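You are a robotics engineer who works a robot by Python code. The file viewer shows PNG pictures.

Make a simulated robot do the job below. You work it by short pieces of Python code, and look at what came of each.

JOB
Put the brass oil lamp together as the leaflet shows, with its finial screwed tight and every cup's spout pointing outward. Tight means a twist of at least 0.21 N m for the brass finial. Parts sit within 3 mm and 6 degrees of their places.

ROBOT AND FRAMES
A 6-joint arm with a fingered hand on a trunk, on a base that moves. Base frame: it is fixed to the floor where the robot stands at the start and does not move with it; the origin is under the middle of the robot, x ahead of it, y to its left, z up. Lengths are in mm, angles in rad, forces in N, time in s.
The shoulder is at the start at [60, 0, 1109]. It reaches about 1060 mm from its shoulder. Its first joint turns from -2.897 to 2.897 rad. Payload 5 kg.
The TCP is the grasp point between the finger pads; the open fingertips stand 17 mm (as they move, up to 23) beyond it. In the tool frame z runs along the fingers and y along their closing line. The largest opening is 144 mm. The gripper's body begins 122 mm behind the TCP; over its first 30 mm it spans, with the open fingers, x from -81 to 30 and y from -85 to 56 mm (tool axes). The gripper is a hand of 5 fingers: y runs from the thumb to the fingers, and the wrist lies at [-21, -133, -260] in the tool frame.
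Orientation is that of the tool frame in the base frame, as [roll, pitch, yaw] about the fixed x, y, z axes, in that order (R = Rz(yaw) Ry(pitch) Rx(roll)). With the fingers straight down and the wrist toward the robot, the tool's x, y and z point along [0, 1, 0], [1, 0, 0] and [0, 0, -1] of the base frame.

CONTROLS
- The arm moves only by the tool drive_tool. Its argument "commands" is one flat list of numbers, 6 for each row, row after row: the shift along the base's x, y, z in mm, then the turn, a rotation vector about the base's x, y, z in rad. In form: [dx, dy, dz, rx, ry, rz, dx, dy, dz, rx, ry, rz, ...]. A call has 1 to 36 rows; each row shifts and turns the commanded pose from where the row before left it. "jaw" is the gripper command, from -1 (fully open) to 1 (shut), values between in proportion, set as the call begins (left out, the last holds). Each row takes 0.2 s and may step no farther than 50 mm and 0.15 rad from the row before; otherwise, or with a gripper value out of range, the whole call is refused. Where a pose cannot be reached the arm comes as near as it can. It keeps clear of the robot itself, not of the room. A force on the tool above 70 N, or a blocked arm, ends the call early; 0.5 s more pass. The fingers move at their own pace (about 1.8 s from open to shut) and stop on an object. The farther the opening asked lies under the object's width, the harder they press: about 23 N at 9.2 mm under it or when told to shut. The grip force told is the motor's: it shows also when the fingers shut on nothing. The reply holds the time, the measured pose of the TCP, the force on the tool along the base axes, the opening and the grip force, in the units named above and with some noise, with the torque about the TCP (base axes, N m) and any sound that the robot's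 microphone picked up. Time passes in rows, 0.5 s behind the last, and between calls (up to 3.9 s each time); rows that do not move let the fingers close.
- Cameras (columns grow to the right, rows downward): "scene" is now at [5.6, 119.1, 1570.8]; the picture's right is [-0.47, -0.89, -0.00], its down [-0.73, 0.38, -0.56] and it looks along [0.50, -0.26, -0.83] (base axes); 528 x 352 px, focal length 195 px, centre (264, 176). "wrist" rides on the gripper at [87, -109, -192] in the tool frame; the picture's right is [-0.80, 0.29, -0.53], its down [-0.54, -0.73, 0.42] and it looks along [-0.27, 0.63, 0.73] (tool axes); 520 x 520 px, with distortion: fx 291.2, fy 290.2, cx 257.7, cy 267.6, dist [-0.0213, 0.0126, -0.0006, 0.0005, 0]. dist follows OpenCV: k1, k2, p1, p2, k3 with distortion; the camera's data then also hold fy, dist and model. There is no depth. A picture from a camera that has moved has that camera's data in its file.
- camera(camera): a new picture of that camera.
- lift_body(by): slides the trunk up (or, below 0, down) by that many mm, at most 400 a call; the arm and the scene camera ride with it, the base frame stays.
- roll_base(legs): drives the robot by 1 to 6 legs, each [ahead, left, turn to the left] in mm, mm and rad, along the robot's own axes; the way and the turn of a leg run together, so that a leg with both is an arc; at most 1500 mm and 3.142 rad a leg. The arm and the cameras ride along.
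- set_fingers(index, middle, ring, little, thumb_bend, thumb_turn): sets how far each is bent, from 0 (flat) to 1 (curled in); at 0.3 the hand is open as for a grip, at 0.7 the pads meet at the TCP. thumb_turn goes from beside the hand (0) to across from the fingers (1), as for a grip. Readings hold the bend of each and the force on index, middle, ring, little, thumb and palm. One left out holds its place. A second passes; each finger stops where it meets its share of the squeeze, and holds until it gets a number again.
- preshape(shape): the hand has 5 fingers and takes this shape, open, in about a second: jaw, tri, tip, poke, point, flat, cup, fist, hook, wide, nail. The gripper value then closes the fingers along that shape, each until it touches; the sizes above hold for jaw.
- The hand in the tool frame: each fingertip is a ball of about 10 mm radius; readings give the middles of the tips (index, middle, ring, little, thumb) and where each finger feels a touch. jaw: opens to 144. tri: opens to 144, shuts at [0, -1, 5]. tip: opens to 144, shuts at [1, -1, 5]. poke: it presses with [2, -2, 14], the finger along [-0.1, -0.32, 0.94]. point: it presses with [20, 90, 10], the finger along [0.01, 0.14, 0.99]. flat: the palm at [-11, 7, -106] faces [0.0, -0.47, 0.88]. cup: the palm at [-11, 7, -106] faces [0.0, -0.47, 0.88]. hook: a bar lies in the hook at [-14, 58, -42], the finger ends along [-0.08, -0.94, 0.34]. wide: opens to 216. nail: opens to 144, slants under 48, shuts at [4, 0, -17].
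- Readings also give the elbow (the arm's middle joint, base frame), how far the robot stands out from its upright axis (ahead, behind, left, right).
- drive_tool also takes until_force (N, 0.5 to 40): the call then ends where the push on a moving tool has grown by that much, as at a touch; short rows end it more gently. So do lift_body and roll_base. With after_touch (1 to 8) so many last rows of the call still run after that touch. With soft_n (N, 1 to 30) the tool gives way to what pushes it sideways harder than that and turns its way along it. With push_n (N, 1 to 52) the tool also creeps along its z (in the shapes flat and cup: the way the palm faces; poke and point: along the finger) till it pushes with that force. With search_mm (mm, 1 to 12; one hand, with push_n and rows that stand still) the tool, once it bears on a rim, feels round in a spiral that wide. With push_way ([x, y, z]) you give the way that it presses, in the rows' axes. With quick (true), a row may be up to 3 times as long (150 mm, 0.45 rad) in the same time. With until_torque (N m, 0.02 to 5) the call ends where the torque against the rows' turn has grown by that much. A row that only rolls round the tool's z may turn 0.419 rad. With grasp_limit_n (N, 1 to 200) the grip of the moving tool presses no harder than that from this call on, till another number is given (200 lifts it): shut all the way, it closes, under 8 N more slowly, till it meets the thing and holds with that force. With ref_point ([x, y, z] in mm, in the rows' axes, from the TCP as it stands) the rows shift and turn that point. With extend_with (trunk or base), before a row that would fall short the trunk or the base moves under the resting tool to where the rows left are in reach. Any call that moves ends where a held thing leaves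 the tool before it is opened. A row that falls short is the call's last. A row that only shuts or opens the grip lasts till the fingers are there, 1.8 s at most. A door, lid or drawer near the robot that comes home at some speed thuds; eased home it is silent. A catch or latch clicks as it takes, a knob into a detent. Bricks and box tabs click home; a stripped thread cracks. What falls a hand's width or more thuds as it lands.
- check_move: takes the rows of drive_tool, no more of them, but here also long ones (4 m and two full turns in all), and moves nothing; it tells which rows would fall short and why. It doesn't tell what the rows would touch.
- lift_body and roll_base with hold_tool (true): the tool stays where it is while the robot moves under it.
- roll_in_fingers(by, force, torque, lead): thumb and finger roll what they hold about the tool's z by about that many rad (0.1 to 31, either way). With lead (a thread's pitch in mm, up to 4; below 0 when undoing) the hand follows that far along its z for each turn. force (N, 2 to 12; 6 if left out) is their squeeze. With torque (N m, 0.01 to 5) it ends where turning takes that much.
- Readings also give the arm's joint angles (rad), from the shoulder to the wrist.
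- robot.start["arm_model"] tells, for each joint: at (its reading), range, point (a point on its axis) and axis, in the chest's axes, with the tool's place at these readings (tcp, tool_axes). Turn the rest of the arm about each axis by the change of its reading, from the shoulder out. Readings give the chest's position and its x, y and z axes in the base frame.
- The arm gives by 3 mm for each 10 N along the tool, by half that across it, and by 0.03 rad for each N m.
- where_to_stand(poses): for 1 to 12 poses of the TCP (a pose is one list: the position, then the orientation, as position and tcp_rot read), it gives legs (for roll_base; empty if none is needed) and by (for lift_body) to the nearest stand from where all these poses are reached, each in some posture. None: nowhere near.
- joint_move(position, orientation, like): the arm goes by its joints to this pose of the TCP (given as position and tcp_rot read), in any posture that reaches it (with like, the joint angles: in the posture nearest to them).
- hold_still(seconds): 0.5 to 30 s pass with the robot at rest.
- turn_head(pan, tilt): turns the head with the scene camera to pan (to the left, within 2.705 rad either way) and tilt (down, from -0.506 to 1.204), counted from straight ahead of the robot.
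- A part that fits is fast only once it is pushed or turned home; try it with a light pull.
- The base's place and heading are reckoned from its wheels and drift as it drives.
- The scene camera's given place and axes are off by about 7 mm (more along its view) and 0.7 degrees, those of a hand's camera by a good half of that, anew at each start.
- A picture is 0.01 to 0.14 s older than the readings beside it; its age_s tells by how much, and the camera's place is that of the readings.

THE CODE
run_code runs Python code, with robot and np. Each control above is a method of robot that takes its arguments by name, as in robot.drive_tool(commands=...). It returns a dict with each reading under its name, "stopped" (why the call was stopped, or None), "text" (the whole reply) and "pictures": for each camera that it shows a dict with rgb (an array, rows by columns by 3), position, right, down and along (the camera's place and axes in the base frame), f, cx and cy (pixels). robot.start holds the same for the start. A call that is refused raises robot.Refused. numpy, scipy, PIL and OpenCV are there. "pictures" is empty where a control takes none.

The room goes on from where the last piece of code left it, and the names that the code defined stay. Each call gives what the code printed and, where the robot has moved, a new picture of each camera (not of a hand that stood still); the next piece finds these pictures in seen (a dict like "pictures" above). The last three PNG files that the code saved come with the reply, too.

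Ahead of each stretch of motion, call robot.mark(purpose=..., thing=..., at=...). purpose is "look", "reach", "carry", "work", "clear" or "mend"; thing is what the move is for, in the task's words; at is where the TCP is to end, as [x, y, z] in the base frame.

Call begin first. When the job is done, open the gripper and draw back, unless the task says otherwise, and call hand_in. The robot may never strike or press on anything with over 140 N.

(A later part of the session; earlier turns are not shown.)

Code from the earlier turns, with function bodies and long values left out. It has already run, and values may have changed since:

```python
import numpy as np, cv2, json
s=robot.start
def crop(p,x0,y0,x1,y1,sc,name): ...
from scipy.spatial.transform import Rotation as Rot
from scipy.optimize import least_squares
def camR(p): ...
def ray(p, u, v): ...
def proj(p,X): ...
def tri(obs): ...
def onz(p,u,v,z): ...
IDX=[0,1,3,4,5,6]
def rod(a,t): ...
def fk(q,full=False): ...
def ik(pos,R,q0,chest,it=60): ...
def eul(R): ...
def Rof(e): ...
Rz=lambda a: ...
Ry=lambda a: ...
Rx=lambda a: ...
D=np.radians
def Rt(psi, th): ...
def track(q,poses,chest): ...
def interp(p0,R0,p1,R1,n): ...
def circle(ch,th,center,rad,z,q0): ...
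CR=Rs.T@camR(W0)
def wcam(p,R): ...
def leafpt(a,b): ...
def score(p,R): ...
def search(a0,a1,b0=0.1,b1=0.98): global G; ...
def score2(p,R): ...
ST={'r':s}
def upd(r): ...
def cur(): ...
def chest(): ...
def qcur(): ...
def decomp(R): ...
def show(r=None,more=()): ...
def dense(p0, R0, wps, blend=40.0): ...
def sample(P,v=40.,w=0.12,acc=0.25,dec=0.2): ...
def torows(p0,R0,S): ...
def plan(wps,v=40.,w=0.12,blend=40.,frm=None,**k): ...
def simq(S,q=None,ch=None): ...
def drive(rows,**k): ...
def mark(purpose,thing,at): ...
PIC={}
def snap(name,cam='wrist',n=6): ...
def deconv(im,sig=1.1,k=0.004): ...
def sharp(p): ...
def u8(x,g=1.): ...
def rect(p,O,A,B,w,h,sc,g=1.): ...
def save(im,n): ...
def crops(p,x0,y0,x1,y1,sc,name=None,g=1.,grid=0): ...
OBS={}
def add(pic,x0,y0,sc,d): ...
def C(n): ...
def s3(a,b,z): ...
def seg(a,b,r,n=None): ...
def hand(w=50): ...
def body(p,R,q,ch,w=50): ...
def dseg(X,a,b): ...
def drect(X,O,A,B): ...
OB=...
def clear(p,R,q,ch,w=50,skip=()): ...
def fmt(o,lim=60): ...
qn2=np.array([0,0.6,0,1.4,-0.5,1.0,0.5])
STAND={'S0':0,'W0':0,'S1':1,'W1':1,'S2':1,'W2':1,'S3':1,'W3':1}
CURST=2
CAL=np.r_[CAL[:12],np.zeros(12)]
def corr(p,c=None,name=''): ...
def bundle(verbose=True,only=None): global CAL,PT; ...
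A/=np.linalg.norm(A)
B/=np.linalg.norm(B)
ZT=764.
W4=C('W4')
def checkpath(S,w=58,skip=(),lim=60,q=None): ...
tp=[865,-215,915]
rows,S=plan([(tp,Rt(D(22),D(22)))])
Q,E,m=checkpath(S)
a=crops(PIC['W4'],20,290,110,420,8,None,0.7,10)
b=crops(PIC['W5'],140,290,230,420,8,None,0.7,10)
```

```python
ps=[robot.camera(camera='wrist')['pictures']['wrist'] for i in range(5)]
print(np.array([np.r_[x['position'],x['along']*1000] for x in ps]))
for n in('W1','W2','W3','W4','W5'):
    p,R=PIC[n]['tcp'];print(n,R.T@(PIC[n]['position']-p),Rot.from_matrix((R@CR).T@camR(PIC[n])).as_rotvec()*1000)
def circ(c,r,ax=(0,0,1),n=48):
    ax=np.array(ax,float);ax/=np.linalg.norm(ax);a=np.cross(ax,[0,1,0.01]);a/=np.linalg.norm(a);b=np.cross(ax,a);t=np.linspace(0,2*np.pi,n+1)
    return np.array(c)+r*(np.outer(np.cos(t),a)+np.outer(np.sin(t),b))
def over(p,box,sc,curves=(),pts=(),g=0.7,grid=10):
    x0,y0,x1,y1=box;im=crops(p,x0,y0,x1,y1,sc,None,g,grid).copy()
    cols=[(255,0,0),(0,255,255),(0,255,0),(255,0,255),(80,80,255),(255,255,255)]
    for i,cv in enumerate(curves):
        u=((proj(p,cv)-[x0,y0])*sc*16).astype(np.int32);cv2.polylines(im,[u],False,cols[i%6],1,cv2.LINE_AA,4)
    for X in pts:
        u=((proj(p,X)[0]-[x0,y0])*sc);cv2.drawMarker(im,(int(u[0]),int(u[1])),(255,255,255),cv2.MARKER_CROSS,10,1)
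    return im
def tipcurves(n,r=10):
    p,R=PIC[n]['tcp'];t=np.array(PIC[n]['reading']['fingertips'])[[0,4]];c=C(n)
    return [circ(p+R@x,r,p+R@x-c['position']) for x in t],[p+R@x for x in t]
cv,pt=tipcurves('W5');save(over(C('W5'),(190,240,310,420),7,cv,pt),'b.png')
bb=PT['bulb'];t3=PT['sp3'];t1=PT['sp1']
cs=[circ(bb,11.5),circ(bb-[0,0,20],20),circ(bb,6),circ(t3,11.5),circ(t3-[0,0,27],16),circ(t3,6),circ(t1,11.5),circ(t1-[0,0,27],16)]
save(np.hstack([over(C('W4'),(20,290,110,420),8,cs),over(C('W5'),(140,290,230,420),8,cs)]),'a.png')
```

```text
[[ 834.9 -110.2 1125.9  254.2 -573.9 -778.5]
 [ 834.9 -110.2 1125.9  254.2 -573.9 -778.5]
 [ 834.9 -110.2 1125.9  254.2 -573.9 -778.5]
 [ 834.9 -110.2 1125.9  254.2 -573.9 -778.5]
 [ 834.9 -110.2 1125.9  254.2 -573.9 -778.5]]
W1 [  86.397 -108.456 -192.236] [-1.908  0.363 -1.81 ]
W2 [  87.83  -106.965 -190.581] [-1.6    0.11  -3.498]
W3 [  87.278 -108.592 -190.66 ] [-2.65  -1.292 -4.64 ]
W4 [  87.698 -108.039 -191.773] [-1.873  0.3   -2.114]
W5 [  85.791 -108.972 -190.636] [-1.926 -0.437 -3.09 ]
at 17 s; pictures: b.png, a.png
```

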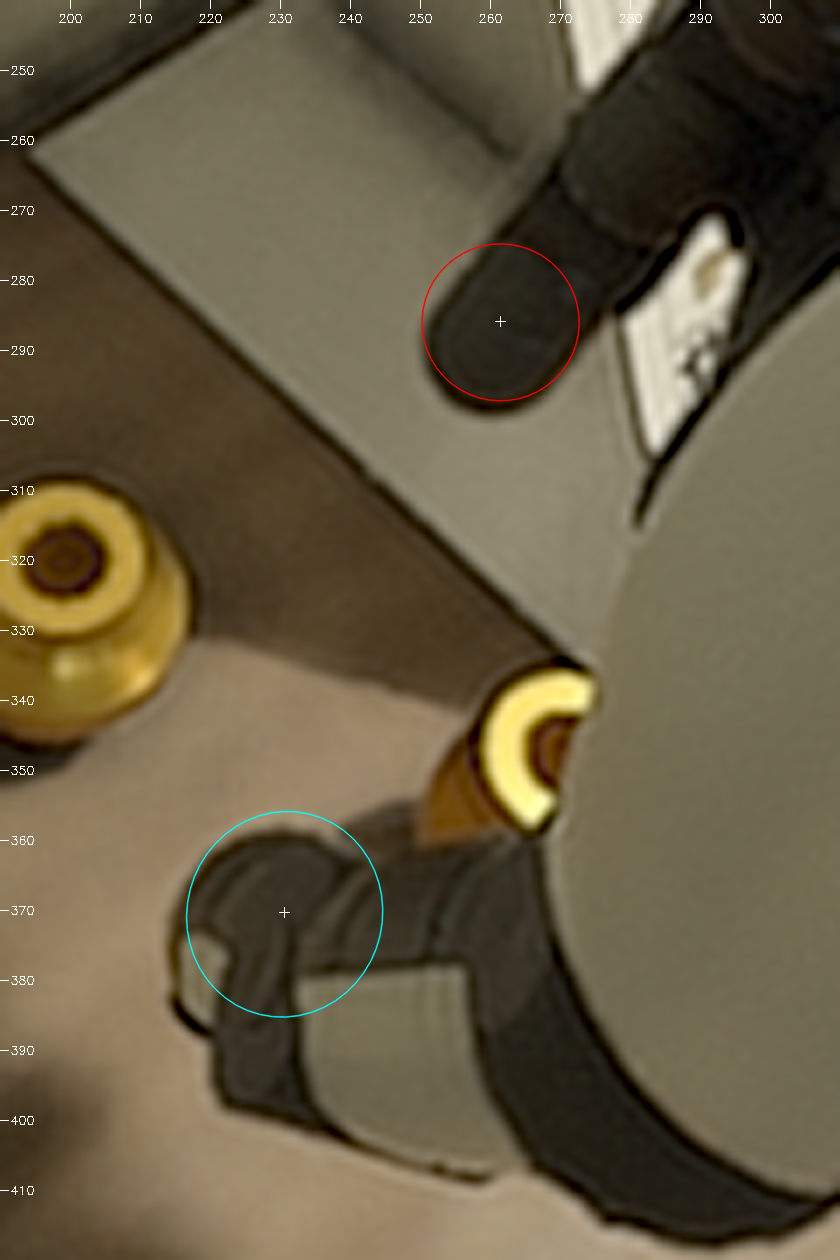

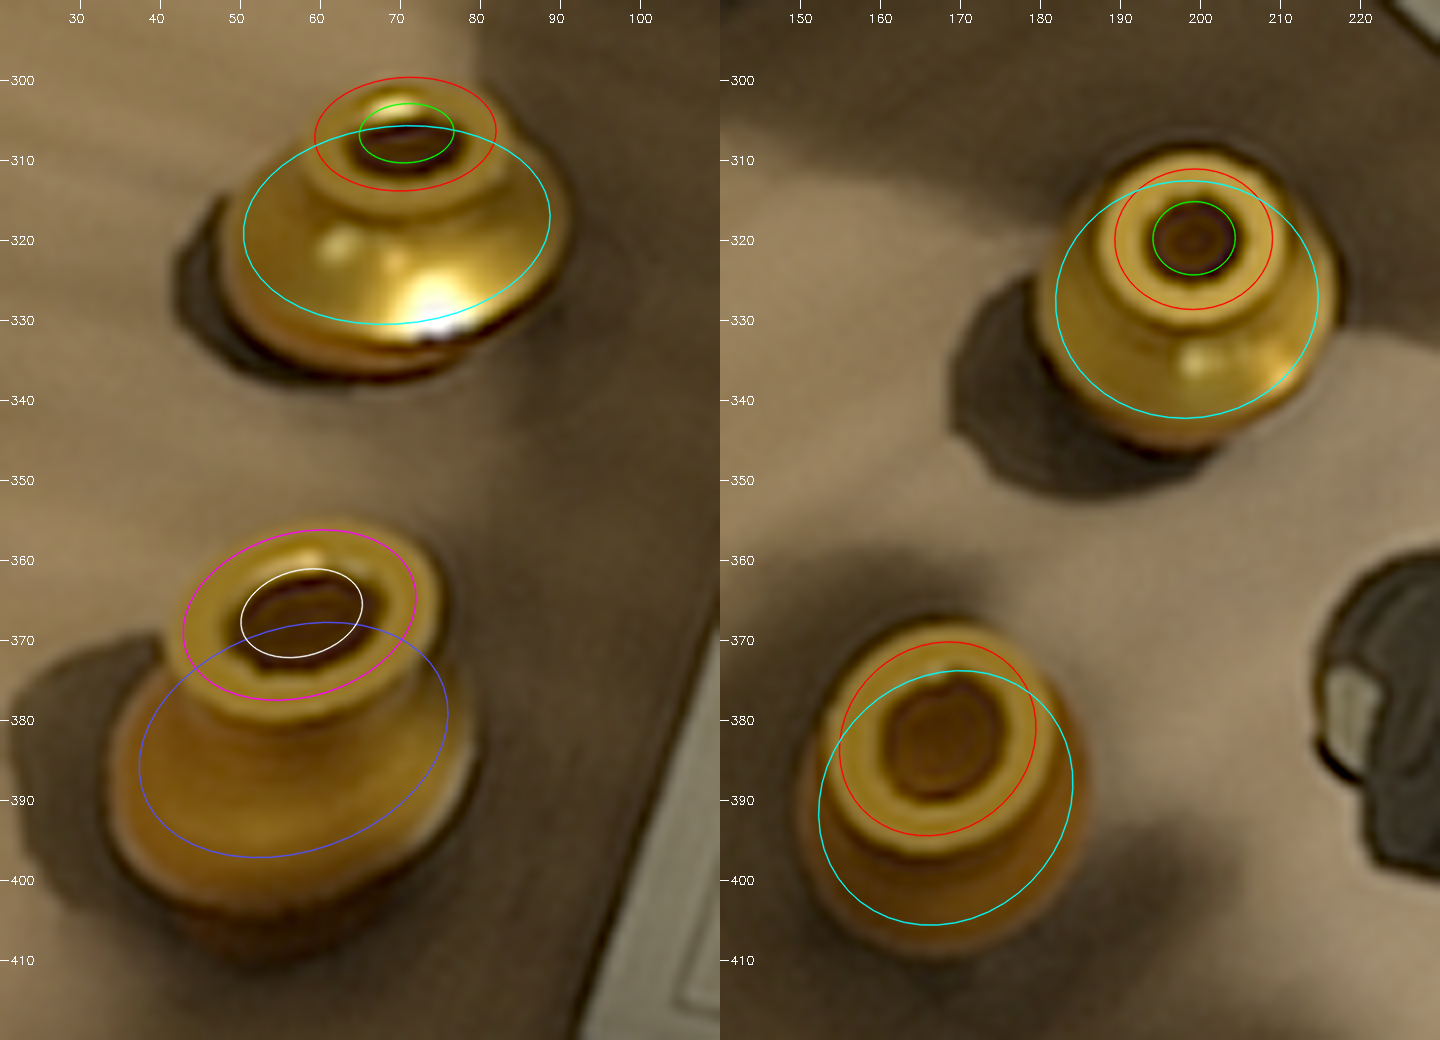

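```python
CP=np.mean([PIC[n]['tcp'][1].T@(PIC[n]['position']-PIC[n]['tcp'][0]) for n in('W1','W2','W3','W4','W5')],0)
CR=Rot.from_matrix([PIC[n]['tcp'][1].T@camR(PIC[n]) for n in('W1','W2','W3','W4','W5')]).mean().as_matrix();print(CP)
def tcp_of(pic):
    R=camR(pic)@CR.T;return np.array(pic['position'])-R@CP,R
TIPOBS=[(np.array([-0.2,39.3,5.5]),(260.3,289.3)),(np.array([0,-41,4.]),(228.5,373))]
def toolcam(c=None): return corr(wcam(np.zeros(3),np.eye(3)),c)
def bundle(verbose=True,only=None):
    global CAL,PT
    names=[k for k in OBS if len(OBS[k])>1];pics=sorted({n for k in names for n in OBS[k]})
    X0=np.array([tri([(C(n),*uv) for n,uv in OBS[k].items()])[0] for k in names])
    sig=np.array([3,3,3,.005,.005,.005,5,5,7,.01,.01,.01]+[6,6,.006]*4);NC=24
    II={n:[i for i,k in enumerate(names) if n in OBS[k]] for n in pics};UV={n:np.array([OBS[names[i]][n] for i in II[n]]) for n in pics}
    def f(x):
        c=x[:NC];X=x[NC:].reshape(-1,3);r=[c/sig]
        r.append(((proj(toolcam(c),[t[0] for t in TIPOBS])-[t[1] for t in TIPOBS])/1.5).ravel())
        for n in pics:
            r.append(((proj(corr(PIC[n],c,n),X[II[n]])-UV[n])/(0.5 if n[0]=='W' else 0.7)).ravel())
        return np.concatenate(r)
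    o=least_squares(f,np.r_[CAL,X0.ravel()],loss='soft_l1',x_scale='jac');CAL=o.x[:NC];X=o.x[NC:].reshape(-1,3)
    cov=np.linalg.inv(o.jac.T@o.jac);sd=np.sqrt(np.diag(cov))
    PT.update(dict(zip(names,X)));print('CAL',CAL[:3],CAL[3:6]*1000,'sd',sd[:3],sd[3:6]*1000,'tips',o.fun[NC:NC+4]*1.5,'\n scene',CAL[6:9],CAL[9:12]*1000,CAL[12:])
    if verbose:
        for i,k in enumerate(names):
            if only is None or k in only: print(k,X[i].round(1),sd[NC+3*i:NC+3+3*i].round(1),{n:round(float(np.linalg.norm(proj(C(n),X[i])[0]-uv)),1) for n,uv in OBS[k].items()})
add('W4',0,0,1,dict(bulb=(70.8,307.8),sp3=(57.8,367.3)));add('W5',0,0,1,dict(bulb=(199,319.8),sp1=(167.5,382),sp3=(270,346.7)))
bundle(only=('bulb','sp1','sp3','LBL','LTL','LTR','smallA','rodtop'))
def hand(w=50):
    h=w/2+10;H=[]
    pip=[7,min(85,36+0.62*h),-51]
    H+=seg([0,h,5.5],[3,h+9,-21],10)+seg([3,h+9,-21],pip,11)+seg(pip,[12,34,-106],13)
    H+=seg([0,-h,4],[0,-h-14,-28],11)+seg([0,-h-14,-28],[0,-52-0.25*h,-62],14)+seg([0,-52-0.25*h,-62],[0,-50,-120],24)
    for x,z in((-15,-42),(-39,-48),(-59,-60)):
        H+=seg([x,36,-106],[x,24,z],12)+seg([x,24,z],[x+2,-8,z-8],11)+seg([x+2,-8,z-8],[x+4,-8,z-28],11)
    for x in(6,-25,-57):
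        H+=seg([x,33,-120],[x,-50,-160],25)
    H+=seg([-21,-45,-150],[-21,-91,-204],44)+[np.r_[CP,24]]+seg(CP,[-21,-110,-228],18)
    return np.array(H)
ZT=762.
def setsp(k):
    t=PT[k];OB[k]=(t-[0,0,45],t-[0,0,8],15);OB[k+':b']=(t-[0,0,29],t-[0,0,27],18.5)
setsp('sp1');setsp('sp3');OB.pop('bulb')
for th in(22,26):
  for ps in(-20,-25,-30,-35):
    R=Rt(D(ps),D(th));p=PT['bulb']-[0,0,20]-R@[0,0,5];q,e,_=ik(p,R,qn2,chest(),200);print(th,ps,q[3].round(2),round(e),fmt(clear(p,R,q,chest(),60)))
```

```text
[  86.999 -108.205 -191.177]
CAL [ 4.827  4.296 -0.088] [-3.128 -3.057 -7.284] sd [0.961 0.959 1.42 ] [0.99  1.876 1.732] tips [-0.356 -0.803  0.421  0.247] 
 scene [ 0.575  1.17  -4.944] [-14.562 -13.525  -2.297] [-1.733  1.446 -0.001 -2.011  0.981 -0.001 -0.     0.    -0.     0.     0.     0.   ]
LTL [ 977.  -308.8 1026.8] [0.8 0.6 1.5] {'S3': 0.3, 'S2': 0.3, 'W0': 0.3, 'S0': 0.1, 'W4': 0.1, 'S4': 0.6, 'W5': 0.0}
LBL [ 828.2 -301.   764.8] [1.5 0.8 2.5] {'S3': 0.4, 'S2': 0.2, 'W1': 0.2, 'W0': 0.6, 'S0': 0.2, 'W4': 0.0, 'S4': 0.6}
rodtop [ 500.7 -312.2 1051.9] [4.2 1.6 2.3] {'S3': 0.4, 'S2': 0.4, 'W0': 0.2, 'S0': 0.3}
sp1 [ 900.2 -156.9  819.5] [1.  0.8 2.3] {'S3': 0.4, 'S2': 0.1, 'W0': 0.8, 'S0': 0.5, 'S4': 0.2, 'W5': 0.1}
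bulb [ 932.6 -231.4  802.9] [0.9 0.7 1.9] {'S3': 0.2, 'S2': 0.5, 'W4': 0.1, 'S4': 0.1, 'W5': 0.1}
sp3 [ 847.2 -257.6  817.2] [0.9 0.8 1.8] {'S3': 0.7, 'S2': 0.4, 'W1': 0.1, 'S0': 0.6, 'W4': 0.5, 'S4': 0.2, 'W5': 1.1}
LTR [ 959.2 -729.7 1024.4] [1.3 1.6 1.6] {'W0': 0.6, 'S0': 0.4, 'W2': 1.5, 'W3': 0.5, 'W5': 0.5}
smallA [ 753.  -178.   773.2] [1.2 1.  3.4] {'W5': 0.0, 'S4': 0.4, 'S3': 0.7}
22 -20 0.94 0 {'sp1': 7, 'sp3': 6, 'leaf': 19, 'wall': 34, 'table': 10}
22 -25 0.83 0 {'sp1': 11, 'sp3': 11, 'leaf': 18, 'wall': 25, 'table': 10}
22 -30 0.68 0 {'sp1': 15, 'sp3': 16, 'leaf': 19, 'wall': 17, 'table': 10}
22 -35 0.46 0 {'sp1': 13, 'sp3': 20, 'leaf': 21, 'wall': 9, 'table': 10}
26 -20 1.05 0 {'sp1': 2, 'sp3': 5, 'leaf': 18, 'wall': 48, 'table': 10}
26 -25 0.95 0 {'sp1': 6, 'sp3': 9, 'leaf': 18, 'wall': 39, 'table': 10}
26 -30 0.83 0 {'sp1': 11, 'sp3': 14, 'leaf': 19, 'wall': 30, 'table': 10}
26 -35 0.67 0 {'sp1': 11, 'sp3': 19, 'leaf': 22, 'wall': 21, 'table': 10}
at 17 s; pictures: none, as the robot has not moved
```

```python
GC=np.array([0,-0.8,4.8])
def P_(c,R,*b): return (np.array(c,float)-R@GC,R,*b)
def jaw(w): return float(np.clip(1-2*w/144.,-1,1))
def cur():
    r=ST['r']
    if 'cam' in ST and ST['cam'][0]==r['time_s']: return ST['cam'][1]
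    return np.array(r['position'],float),Rof(r['tcp_rot'])
def upd(r):
    if 'position' in r:
        ST['r']=r
        pw=r['pictures'].get('wrist') or robot.camera(camera='wrist')['pictures']['wrist']
        ST['cam']=(r['time_s'],tcp_of(pw))
    return r
def pinch():
    p,R=cur();return p+R@GC
def rep(r=None,more=()):
    r=r or ST['r'];show(r,more);p,R=cur();print('   pinch',pinch().round(1),'camTCP-reading',(p-r['position']).round(1),'ang',decomp(R).round(2))
upd(ST['r'])
Rb=Rt(D(-29),D(24));gb=PT['bulb']-[0,0,20]
rows,S=plan([P_(gb+[-4,2,58],Rb)],v=30);Q,E,m=checkpath(S,60)
r=drive(rows,jaw=jaw(61));rep(r,['fingertips']);print(gb+[-4,2,58])
snap('W6',n=10);snap('S6','scene')
crops(PIC['W6'],0,0,520,520,2.6,'a.png',0.8);crops(PIC['S6'],190,20,330,160,8,'b.png',0.8)
```

```text
rows 11 ikerr 0.0 q end [ 0.02  0.97  0.74 -1.3   1.76  1.76] min|q6| 0.81 q4 0.74 1.54 maxdq 0.14 clear {'sp1': 36, 'sp3': 45, 'leaf': 20, 'wall': 29}
t 20.1 pos [926.8, -230.4, 844.2] ang [-28.6  24.1  -0.3] F [-0.1, -0.3, 1.4] T [0.02, 0.05, -0.01] w 59.5 g 0.0 ff [0.0, 0.0, 0.0, 0.0, 0.0, 0.0] stop None
   joints allow a turn about the tool's z of [0.175, -1.745]
   fingertips [[-0.6, 40.4, 5.8], [-13.2, -5.2, -66.9], [-35.0, -9.1, -78.4], [-52.1, -11.9, -86.7], [0.0, -41.0, 4.0]]
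   pinch [ 931.  -229.1  840.4] camTCP-reading [2.1 1.6 0.6] ang [-28.63  24.    -0.23]
[ 928.619 -229.358  840.861]
at 20 s; pictures: scene, wrist, a.png, b.png
```

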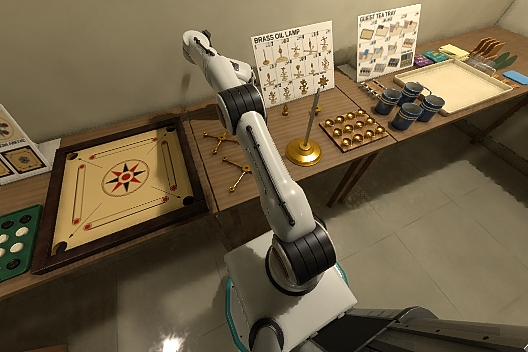

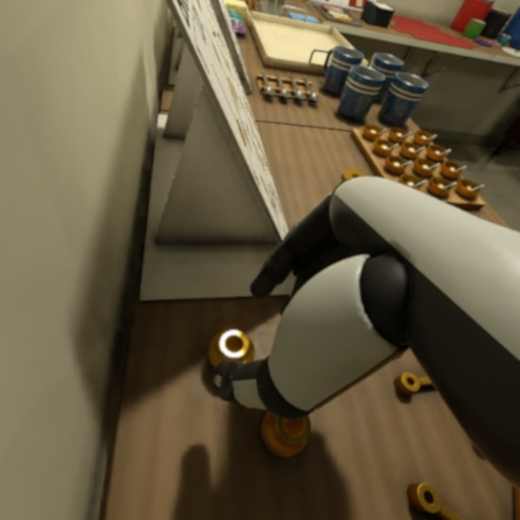

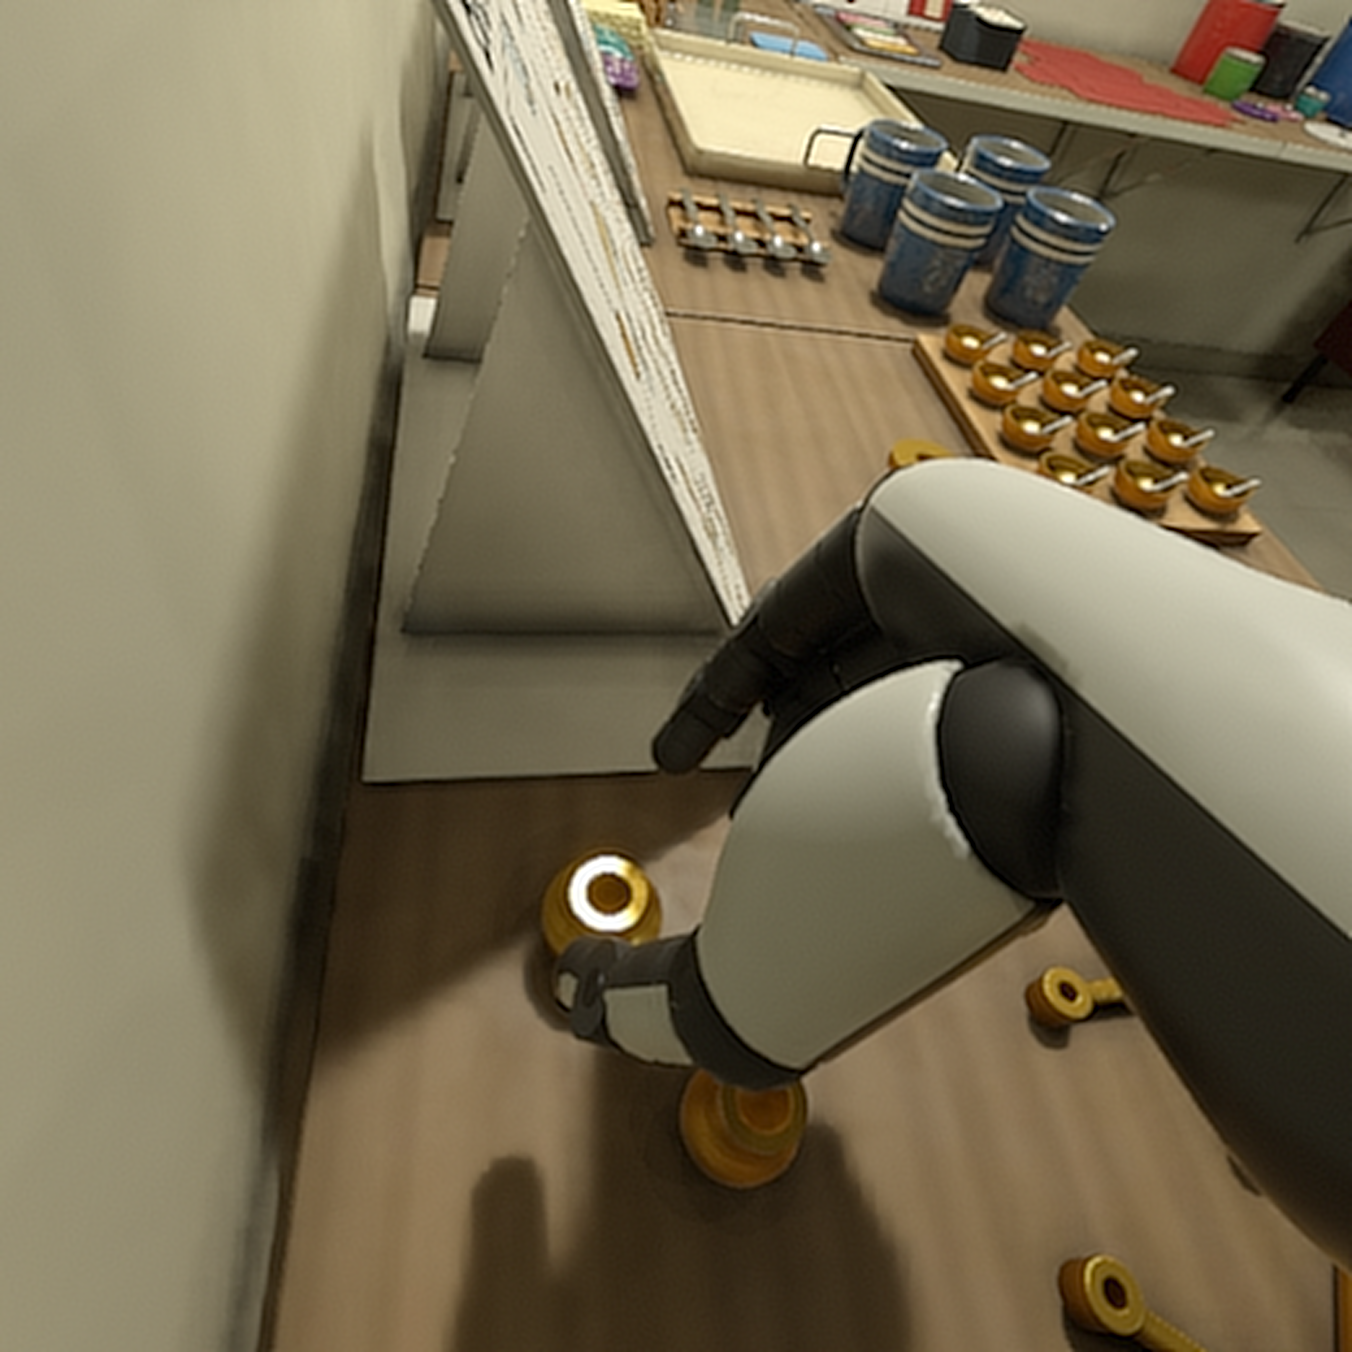

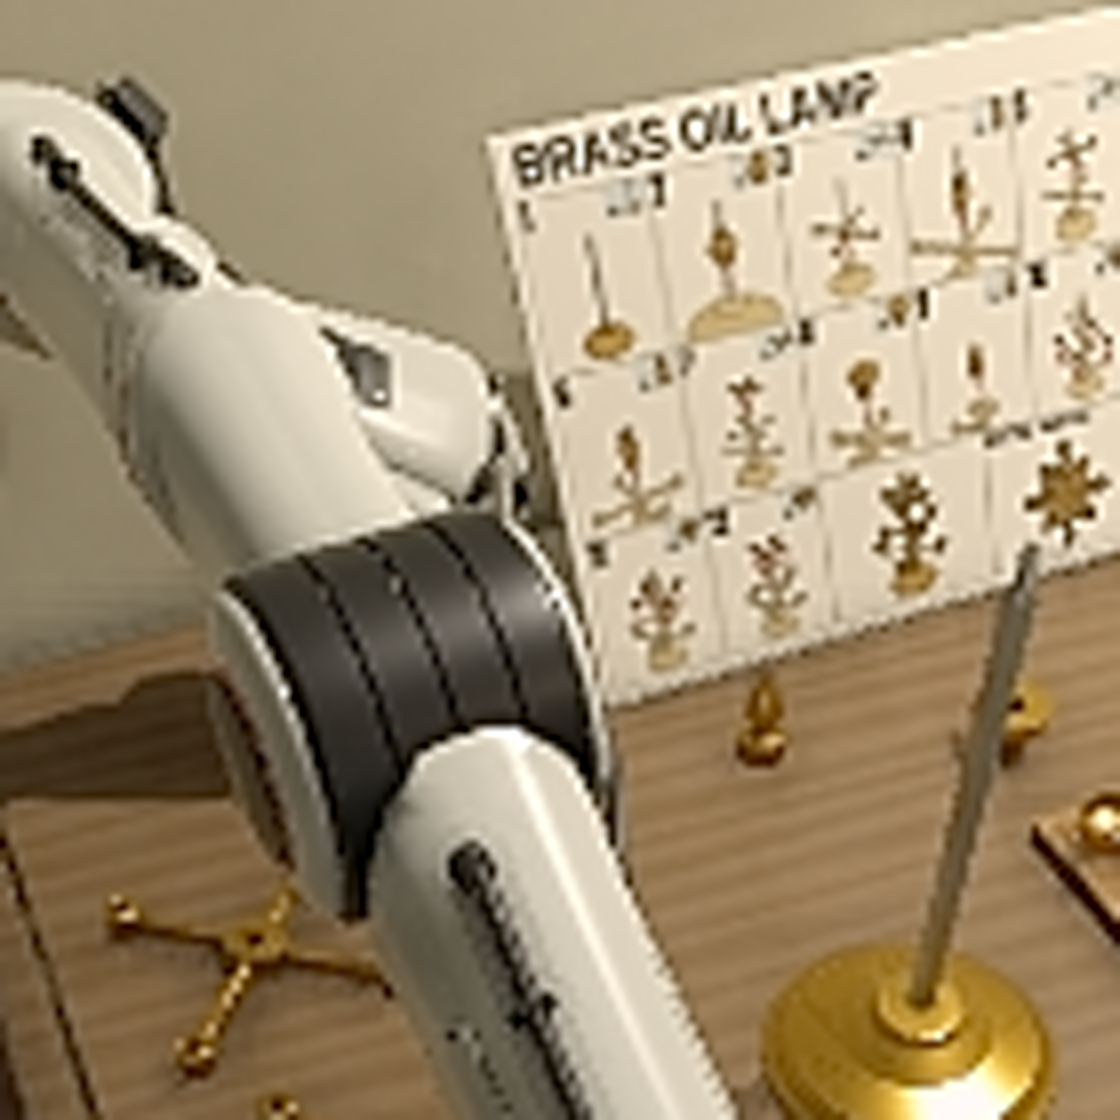

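```python
add('W6',0,0,2.6,dict(bulb=(608.5,893),plate=(364,782),smallA=(1067,994),midB=(1117,1296),trayC=(917,337),trayB=(1263,530)))
add('S6',190,20,8,dict(rodtop=(1031,546),rodbot=(922,1000),mid=(254,938),LTL=(482,137)))
add('S5',190,20,7,dict(midB=(270,733),trayB=(1072,912)));add('S3',120,30,7,dict(midB=(301,702)));add('W1',60,0,6,dict(trayC=(1168,878)))
bundle(only=('bulb','sp1','sp3','LBL','LTL','LTR','smallA','rodtop','rodbot','plate','midB','trayB','trayC'))
bb=PT['bulb'];t1=PT['sp1']
cs=[circ(bb,13.3),circ(bb-[0,0,20],22.5),circ(bb,7),circ(t1,13.3),circ(t1-[0,0,28],18)]
cv,pt=tipcurves('W6')
save(over(C('W6'),(190,270,330,470),6,cs+cv),'a.png')
```

```text
CAL [4.797 4.367 1.21 ] [-2.949 -2.633 -7.74 ] sd [0.864 1.001 1.442] [0.95  1.759 1.666] tips [-0.449 -0.721  0.103  0.861] 
 scene [ 1.403  1.594 -4.875] [-14.453 -13.907  -1.865] [-1.197  1.078 -0.001 -1.609  0.81  -0.001  0.    -0.     0.    -0.     0.     0.   ]
LTL [ 977.1 -309.2 1026.1] [0.8 0.6 1.6] {'S3': 0.1, 'S2': 0.4, 'W0': 0.3, 'S0': 0.2, 'W4': 0.3, 'S4': 0.4, 'W5': 0.3, 'S6': 0.7}
LBL [ 829.3 -301.6  764. ] [1.5 0.7 2.6] {'S3': 0.4, 'S2': 0.2, 'W1': 0.2, 'W0': 0.6, 'S0': 0.3, 'W4': 0.0, 'S4': 0.7}
rodbot [ 505.7 -313.6  799.5] [2.3 1.3 2.6] {'S3': 0.8, 'S2': 0.5, 'W1': 0.5, 'W0': 0.6, 'S0': 0.5, 'S4': 0.1, 'S6': 0.3}
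rodtop [ 502.7 -312.9 1050.8] [3.4 1.5 2.1] {'S3': 0.4, 'S2': 0.7, 'W0': 0.2, 'S0': 0.2, 'S6': 0.5}
trayB [ 419.  -453.6  774. ] [1.6 1.3 1.8] {'S3': 0.5, 'S2': 0.3, 'W1': 0.4, 'W0': 0.7, 'S0': 0.5, 'W6': 0.4, 'S5': 1.2}
sp1 [ 900.2 -157.6  819.3] [0.9 0.8 2.3] {'S3': 0.4, 'S2': 0.2, 'W0': 0.8, 'S0': 0.4, 'S4': 0.1, 'W5': 0.1}
bulb [ 934.8 -232.   800.7] [1.  0.6 2. ] {'S3': 0.3, 'S2': 0.5, 'W4': 0.4, 'S4': 0.1, 'W5': 1.5, 'W6': 1.2}
sp3 [ 847.7 -258.3  817. ] [0.8 0.7 1.8] {'S3': 0.7, 'S2': 0.4, 'W1': 0.3, 'S0': 0.5, 'W4': 0.4, 'S4': 0.2, 'W5': 0.7}
LTR [ 959.6 -729.8 1023.9] [1.3 1.5 1.6] {'W0': 0.7, 'S0': 0.3, 'W2': 1.8, 'W3': 0.4, 'W5': 0.7}
plate [1025.4 -315.4  752.4] [1.  1.6 3.4] {'W5': 0.5, 'S4': 0.8, 'W6': 0.2}
smallA [ 753.2 -178.7  769.9] [1.3 1.  2.2] {'W5': 0.7, 'S4': 0.4, 'S3': 1.0, 'W6': 1.0}
midB [791.8 -88.  774.2] [1.6 1.  2.6] {'W6': 0.1, 'S5': 0.5, 'S3': 0.6}
trayC [ 591.7 -706.6  772.5] [1.4 1.5 1.9] {'W6': 0.1, 'W1': 0.1}
at 20 s; pictures: a.png
```

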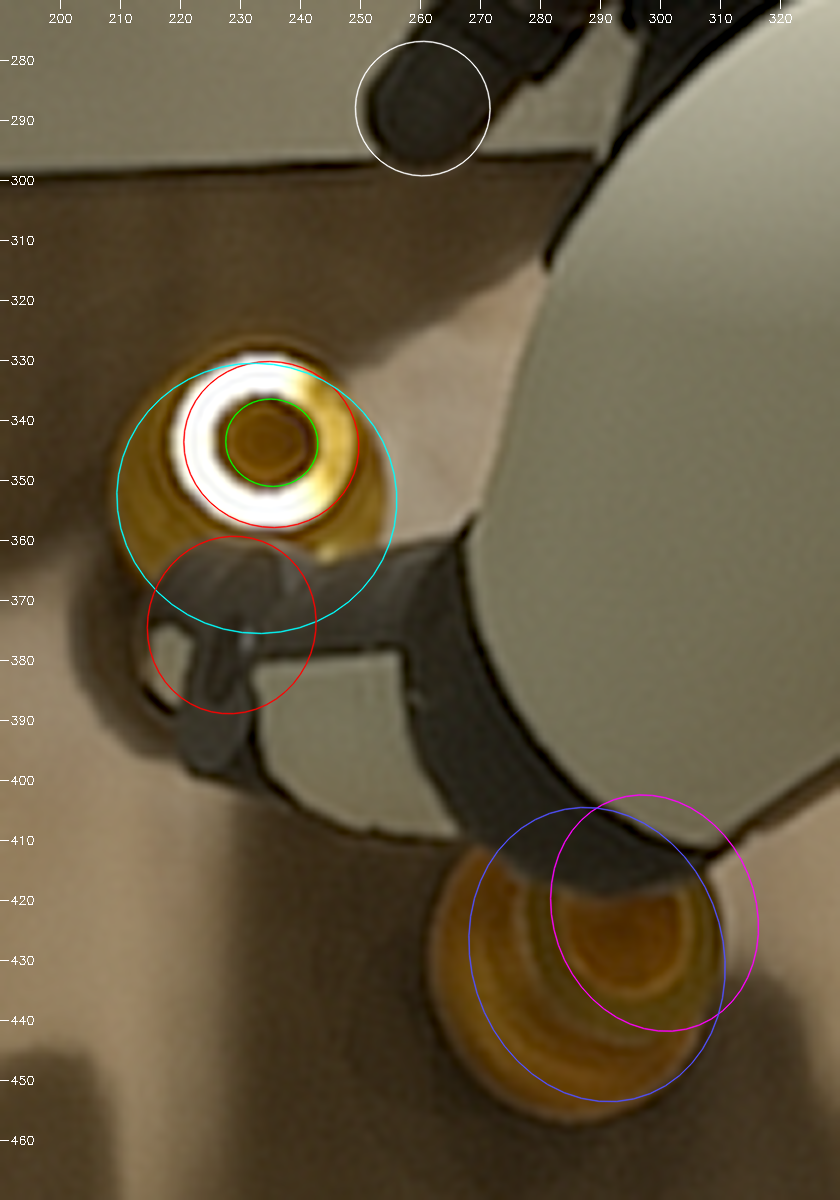

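```python
print(np.array(ST['r']['position']),cur()[0],ST['r']['chest position'],ST['r']['robot x, y, heading'])
for i in range(3):
    r=upd(robot.hold_still(seconds=0.5));p,R=cur()
    print(r['time_s'],r['position'],p.round(2),decomp(Rof(r['tcp_rot'])).round(2),decomp(R).round(2),r['chest position'],r['robot x, y, heading'],r['joint angles'],r['wrist_force'],r['ft_torque'])
```

```text
[ 926.8 -230.4  844.2] [ 928.916 -228.844  844.767] [94.7, -41.0, 929.5] [90.1, -42.8, -0.007]
20.6 [926.8, -230.5, 844.1] [ 928.93 -228.96  844.57] [-28.59  24.06  -0.32] [-28.64  24.01  -0.23] [94.6, -41.1, 929.5] [90.1, -42.8, -0.007] [0.01, 0.977, 0.0, 0.738, -1.306, 1.758, 1.759] [-0.4, -0.2, -0.5] [0.02, 0.03, 0.02]
21.1 [926.8, -230.5, 844.1] [ 928.94 -228.96  844.67] [-28.59  24.06  -0.32] [-28.63  24.01  -0.23] [94.6, -41.1, 929.5] [90.1, -42.8, -0.007] [0.01, 0.977, 0.0, 0.738, -1.306, 1.758, 1.759] [0.7, 0.8, -0.5] [0.0, -0.01, 0.02]
21.6 [926.8, -230.5, 844.1] [ 928.94 -228.96  844.67] [-28.59  24.06  -0.32] [-28.64  24.01  -0.23] [94.6, -41.1, 929.5] [90.1, -42.8, -0.007] [0.01, 0.977, 0.0, 0.738, -1.306, 1.758, 1.759] [0.3, -0.3, 0.7] [-0.04, 0.0, 0.03]
at 22 s; pictures: scene, wrist
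```

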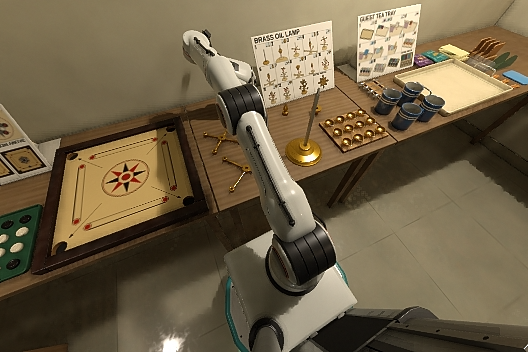

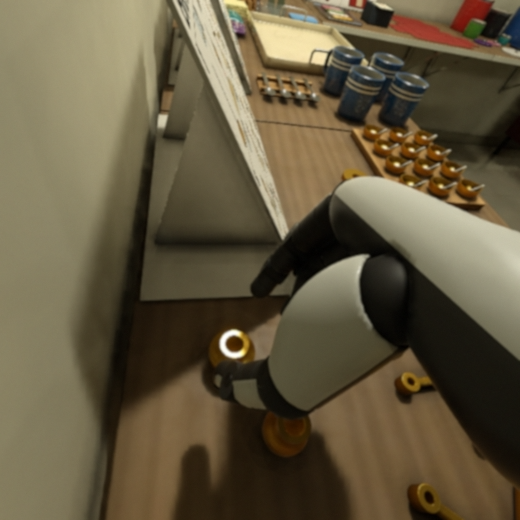

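```python
PIC['W0']['reading']=s
WN=['W0','W1','W2','W3','W4','W5','W6']
def rd(n): r=PIC[n]['reading'];return np.array(r['position']),Rof(r['tcp_rot'])
Aa=np.vstack([np.hstack([rd(n)[1],np.eye(3)]) for n in WN]);bb_=np.concatenate([PIC[n]['position']-rd(n)[0] for n in WN])
x=np.linalg.lstsq(Aa,bb_,rcond=None)[0];print(x,(Aa@x-bb_).reshape(-1,3))
for n in WN:
    p,R=rd(n);r=PIC[n]['reading'];q=np.array(r['joint angles']);T=fk(q);Rc=np.array(r['chest axes']).T
    pf=np.array(r['chest position'])+Rc@T[:3,3]
    print(n,'cam-read',(tcp_of(PIC[n])[0]-p).round(1),(Rot.from_matrix(tcp_of(PIC[n])[1]@R.T).as_rotvec()*1000).round(1),'fk-read',(pf-p).round(1),r['chest position'],r['robot x, y, heading'],(Rot.from_matrix(Rc).as_rotvec()*1000).round(1))
bak={n:dict(PIC[n]) for n in WN}
for n in WN:
    c=wcam(*rd(n))
    for k in('position','right','down','along'):PIC[n][k]=c[k]
bundle(only=('bulb','sp1','sp3','LBL','LTL','LTR','smallA','rodtop','rodbot','plate','midB','trayB','trayC'))
for n in WN: PIC[n].update(bak[n])
for n in('S4','S5','S6'):print(PIC[n]['position'],PIC[n]['along'])
```

```text
[  86.394 -109.066 -189.842    0.705    0.464    1.731] [[-0.079 -0.676 -0.035]
 [ 0.094  0.462 -0.662]
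 [-1.147 -0.336  0.013]
 [ 0.453 -0.136  0.613]
 [ 0.296 -0.218 -0.687]
 [ 1.462  0.869  1.216]
 [-1.08   0.035 -0.458]]
W0 cam-read [0.3 0.8 0.5] [ 2.3 -2.5 -1.2] fk-read [1.6 0.6 1.2] [-0.5, -0.8, 1108.2] [-1.8, 0.2, -0.001] [ 0.9 -1.1 -0. ]
W1 cam-read [-0.2 -0.6  1.1] [ 0.4 -0.7 -1.1] fk-read [ 0.8 -0.3  1.9] [-17.5, -322.7, 1108.7] [-15.3, -315.4, -0.001] [ 0.4 -1.1 -1.9]
W2 cam-read [1.5 0.6 0.2] [-0.6 -0.3  0.2] fk-read [ 0.6  1.2 -0.2] [-16.0, -322.9, 1107.5] [-15.3, -315.5, -0.001] [ 0.7  1.1 -1.9]
W3 cam-read [-0.2  0.6 -0.7] [-0.6  1.3  1.4] fk-read [ 2.   0.2 -1.3] [-14.0, -323.3, 929.4] [-15.3, -315.5, -0.001] [ 0.8  1.1 -1.9]
W4 cam-read [0.  0.5 0.8] [ 0.5 -0.5 -0.8] fk-read [ 2.6  0.5 -0.1] [94.7, -42.7, 928.9] [90.1, -42.8, -0.007] [ 1.   1.  -4.6]
W5 cam-read [-1.1  0.4 -1. ] [ 0.1 -0.1  0.2] fk-read [ 0.8  0.5 -1.7] [94.2, -41.2, 929.5] [90.1, -42.8, -0.007] [ 0.   1.3 -4.6]
W6 cam-read [2.1 1.6 0.6] [ 1.8  0.3 -0. ] fk-read [1.4 1.3 0.2] [94.7, -41.0, 929.5] [90.1, -42.8, -0.007] [-0.2  1.9 -4.6]
CAL [4.025 5.443 3.194] [-1.695 -0.422 -5.194] sd [0.789 1.058 1.394] [0.938 1.635 1.589] tips [-0.145 -1.405  0.527  0.896] 
 scene [-0.056  2.098 -2.789] [-13.537 -12.044  -0.106] [-0.325  2.825 -0.001 -2.021  1.536 -0.001 -0.     0.     0.    -0.     0.    -0.   ]
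LTL [ 978.3 -310.6 1024.6] [0.8 0.6 1.6] {'S3': 0.1, 'S2': 0.4, 'W0': 0.2, 'S0': 0.2, 'W4': 0.5, 'S4': 0.3, 'W5': 0.4, 'S6': 0.6}
LBL [ 830.3 -302.5  762.9] [1.4 0.6 2.5] {'S3': 0.4, 'S2': 0.2, 'W1': 0.1, 'W0': 0.3, 'S0': 0.2, 'W4': 0.1, 'S4': 0.8}
rodbot [ 506.5 -314.   797.9] [2.3 1.3 2.5] {'S3': 0.8, 'S2': 0.5, 'W1': 0.4, 'W0': 0.4, 'S0': 0.5, 'S4': 0.2, 'S6': 0.4}
rodtop [ 504.4 -313.3 1048.3] [3.2 1.4 2. ] {'S3': 0.4, 'S2': 0.7, 'W0': 0.1, 'S0': 0.2, 'S6': 0.4}
trayB [ 418.5 -453.5  773.4] [1.5 1.2 1.8] {'S3': 0.4, 'S2': 0.3, 'W1': 0.3, 'W0': 0.8, 'S0': 0.7, 'W6': 0.2, 'S5': 1.3}
sp1 [ 902.2 -158.9  816.9] [0.8 0.7 2.4] {'S3': 0.5, 'S2': 0.3, 'W0': 0.9, 'S0': 0.3, 'S4': 0.2, 'W5': 0.1}
bulb [ 934.2 -233.4  801.2] [0.5 0.5 1.9] {'S3': 0.2, 'S2': 0.5, 'W4': 0.1, 'S4': 0.1, 'W5': 0.1, 'W6': 0.0}
sp3 [ 848.8 -259.3  815.7] [0.8 0.6 1.9] {'S3': 0.7, 'S2': 0.4, 'W1': 0.2, 'S0': 0.5, 'W4': 0.4, 'S4': 0.1, 'W5': 0.9}
LTR [ 959.2 -730.7 1023.6] [1.2 1.4 1.6] {'W0': 0.3, 'S0': 0.5, 'W2': 1.2, 'W3': 0.3, 'W5': 0.6}
plate [1021.5 -312.   760.2] [1.  1.5 3.2] {'W5': 0.2, 'S4': 0.6, 'W6': 0.1}
smallA [ 755.  -179.4  771.2] [1.  0.7 2.2] {'W5': 0.3, 'S4': 0.4, 'S3': 0.6, 'W6': 0.3}
midB [791.8 -90.5 773.7] [1.6 1.  2.6] {'W6': 0.0, 'S5': 0.3, 'S3': 0.4}
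trayC [ 589.4 -706.3  772.6] [1.4 1.5 1.9] {'W6': 0.2, 'W1': 0.3}
[ 102.    77.3 1392.2] [ 0.497 -0.264 -0.827]
[ 102.4   78.7 1392.1] [ 0.496 -0.265 -0.827]
[ 103.1   79.  1392. ] [ 0.496 -0.265 -0.827]
at 22 s; pictures: none, as the robot has not moved
```

```python
def rebase(n):
    c=wcam(*rd(n))
    for k in('position','right','down','along'):PIC[n][k]=c[k]
    PIC[n]['tcp']=rd(n)
for n in WN: rebase(n)
def upd(r):
    if 'position' in r: ST['r']=r
    return r
def cur():
    r=ST['r'];return np.array(r['position'],float),Rof(r['tcp_rot'])
_snap0=snap
def snap(name,cam='wrist',n=6):
    p=_snap0(name,cam,n)
    if cam=='wrist':rebase(name)
    return p
def rep(r=None,more=()):
    r=r or ST['r'];p,R=cur()
    print('t',r['time_s'],'pinch',pinch().round(1),'ang',decomp(R).round(1),'F',r['wrist_force'],'T',r['ft_torque'],'w',r['width'],'g',r['grip_force'],'ff',[r['finger forces'][i] for i in(0,1,4,5)],'tips',r['fingertips'][0],r['fingertips'][4],'stop',r['stopped'])
    for k in r:
        if k not in s and k not in('taken',"joints allow a turn about the tool's z of"): print('  ',k,r[k])
    for k in more: print('  ',k,r.get(k))
ZT=761.
setsp('sp1');setsp('sp3')
gb=PT['bulb']-[0,0,19.5]
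rows,S=plan([P_(gb+[0,0,25],Rb,15),P_(gb,Rb)],v=16);Q,E,m=checkpath(S,60)
r=drive(rows);rep(r);print(gb)
snap('W7')
bb=PT['bulb'];cs=[circ(bb,13.3),circ(bb-[0,0,20],22.5),circ(bb,7)]
cv,pt=tipcurves('W7')
save(over(C('W7'),(190,250,330,450),6,cs+cv,[pinch()]),'a.png')
```

```text
rows 8 ikerr 0.0 q end [ 0.02  1.03  0.78 -1.27  1.66  1.87] min|q6| 1.66 q4 0.75 0.78 maxdq 0.02 clear {'sp1': 12, 'sp3': 13, 'leaf': 14, 'wall': 24, 'table': 10}
t 23.5 pinch [ 934.9 -232.5  783.5] ang [-29.3  24.4   0.3] F [-0.1, 1.6, -0.4] T [-0.01, 0.02, 0.02] w 59.5 g 0.1 ff [0.0, 0.0, 0.0, 0.0] tips [-0.6, 40.4, 5.8] [0.0, -41.0, 4.0] stop None
[ 934.18  -233.367  781.659]
at 24 s; pictures: scene, wrist, a.png
```

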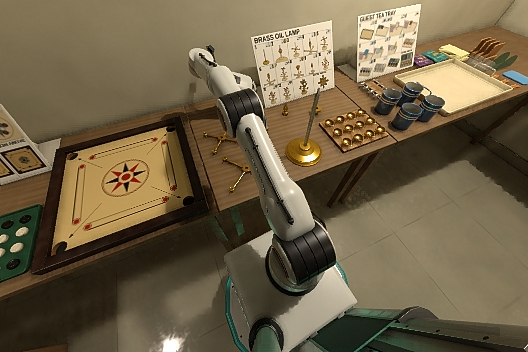

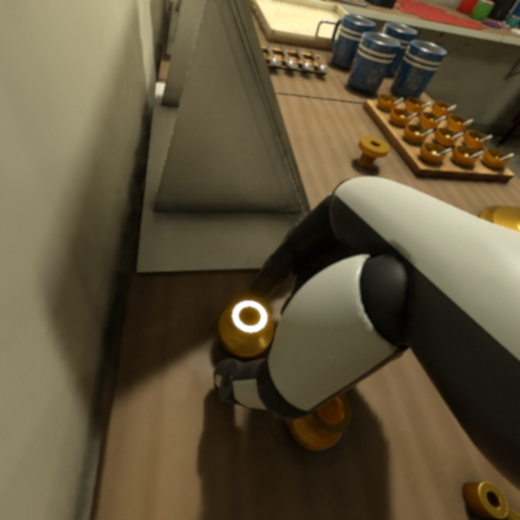

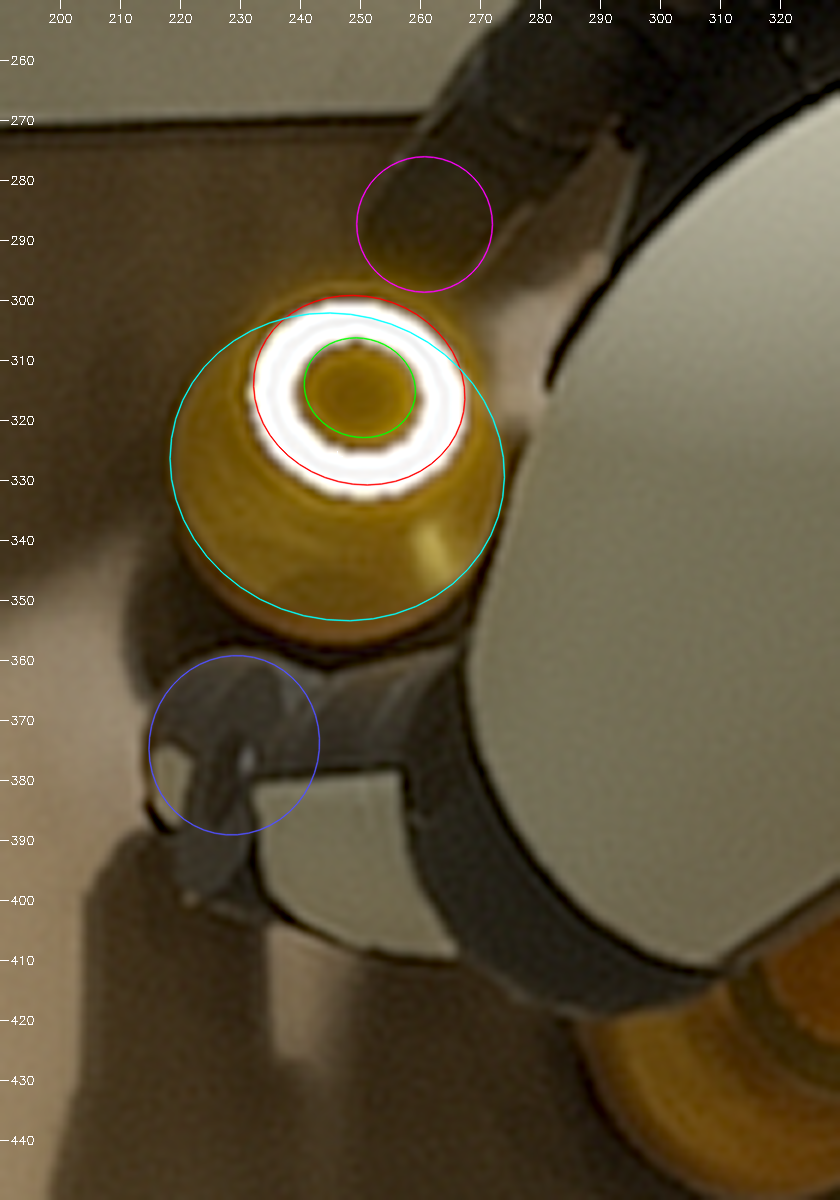

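```python
Z6=[0,0,0,0,0,0]
r=drive([[-0.4,-0.2,-2.3,0,0,0]]+[Z6]*4,jaw=1,grasp_limit_n=12);rep(r)
snap('W8')
cv,pt=tipcurves('W8')
save(over(C('W8'),(190,250,330,450),6,cs+cv,[pinch()]),'a.png');print(r['text'])
```

```text
t 25.1 pinch [ 933.2 -233.7  779.5] ang [-29.5  24.4   0.3] F [-1.0, 0.4, 0.5] T [0.0, 0.03, -0.02] w 40.6 g 12.0 ff [9.6, 0.1, 9.4, 0.0] tips [0.8, 27.7, 5.1] [-0.6, -30.2, 3.9] stop None
   mean force [-0.09, 0.16, -0.09]
   touch [[1.2, 21.6, 6.3], None, None, None, [-0.4, -23.1, 3.7]]
time_s: 25.1
position: [931.1, -233.4, 783.9]
tcp_rot: [-3.137, -0.426, -0.514]
wrist_force: [-1.0, 0.4, 0.5]
mean force: [-0.09, 0.16, -0.09]
ft_torque: [0.0, 0.03, -0.02]
width: 40.6
grip_force: 12.0
shape: tip
bend: [0.59, 0.96, 0.98, 0.99, 0.58, 1.0]
finger forces: [9.6, 0.1, 0.1, 0.0, 9.4, 0.0]
fingertips: [[0.8, 27.7, 5.1], [-11.7, -6.1, -74.2], [-35.1, -9.5, -83.9], [-51.4, -11.4, -92.6], [-0.6, -30.2, 3.9]]
touch: [[1.2, 21.6, 6.3], -, -, -, [-0.4, -23.1, 3.7]]
joint angles: [0.014, 1.031, 0.0, 0.785, -1.269, 1.656, 1.883]
elbow: [476.1, -45.4, 1077.1]
joints allow a turn about the tool's z of: [0.175, -1.745]
trunk travel left (down, up): [-339.0, 251.0]
robot x, y, heading: [90.1, -42.8, -0.007]
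stands out: [912.0, 319.0, 319.0, 319.0]
chest position: [94.7, -41.1, 929.5]
chest axes: [[1.0, -0.0046, -0.0019], [0.0046, 1.0, -0.0002], [0.0019, 0.0002, 1.0]]
head pan, tilt: [-0.483, 0.972]
at 25 s; pictures: scene, wrist, a.png
```

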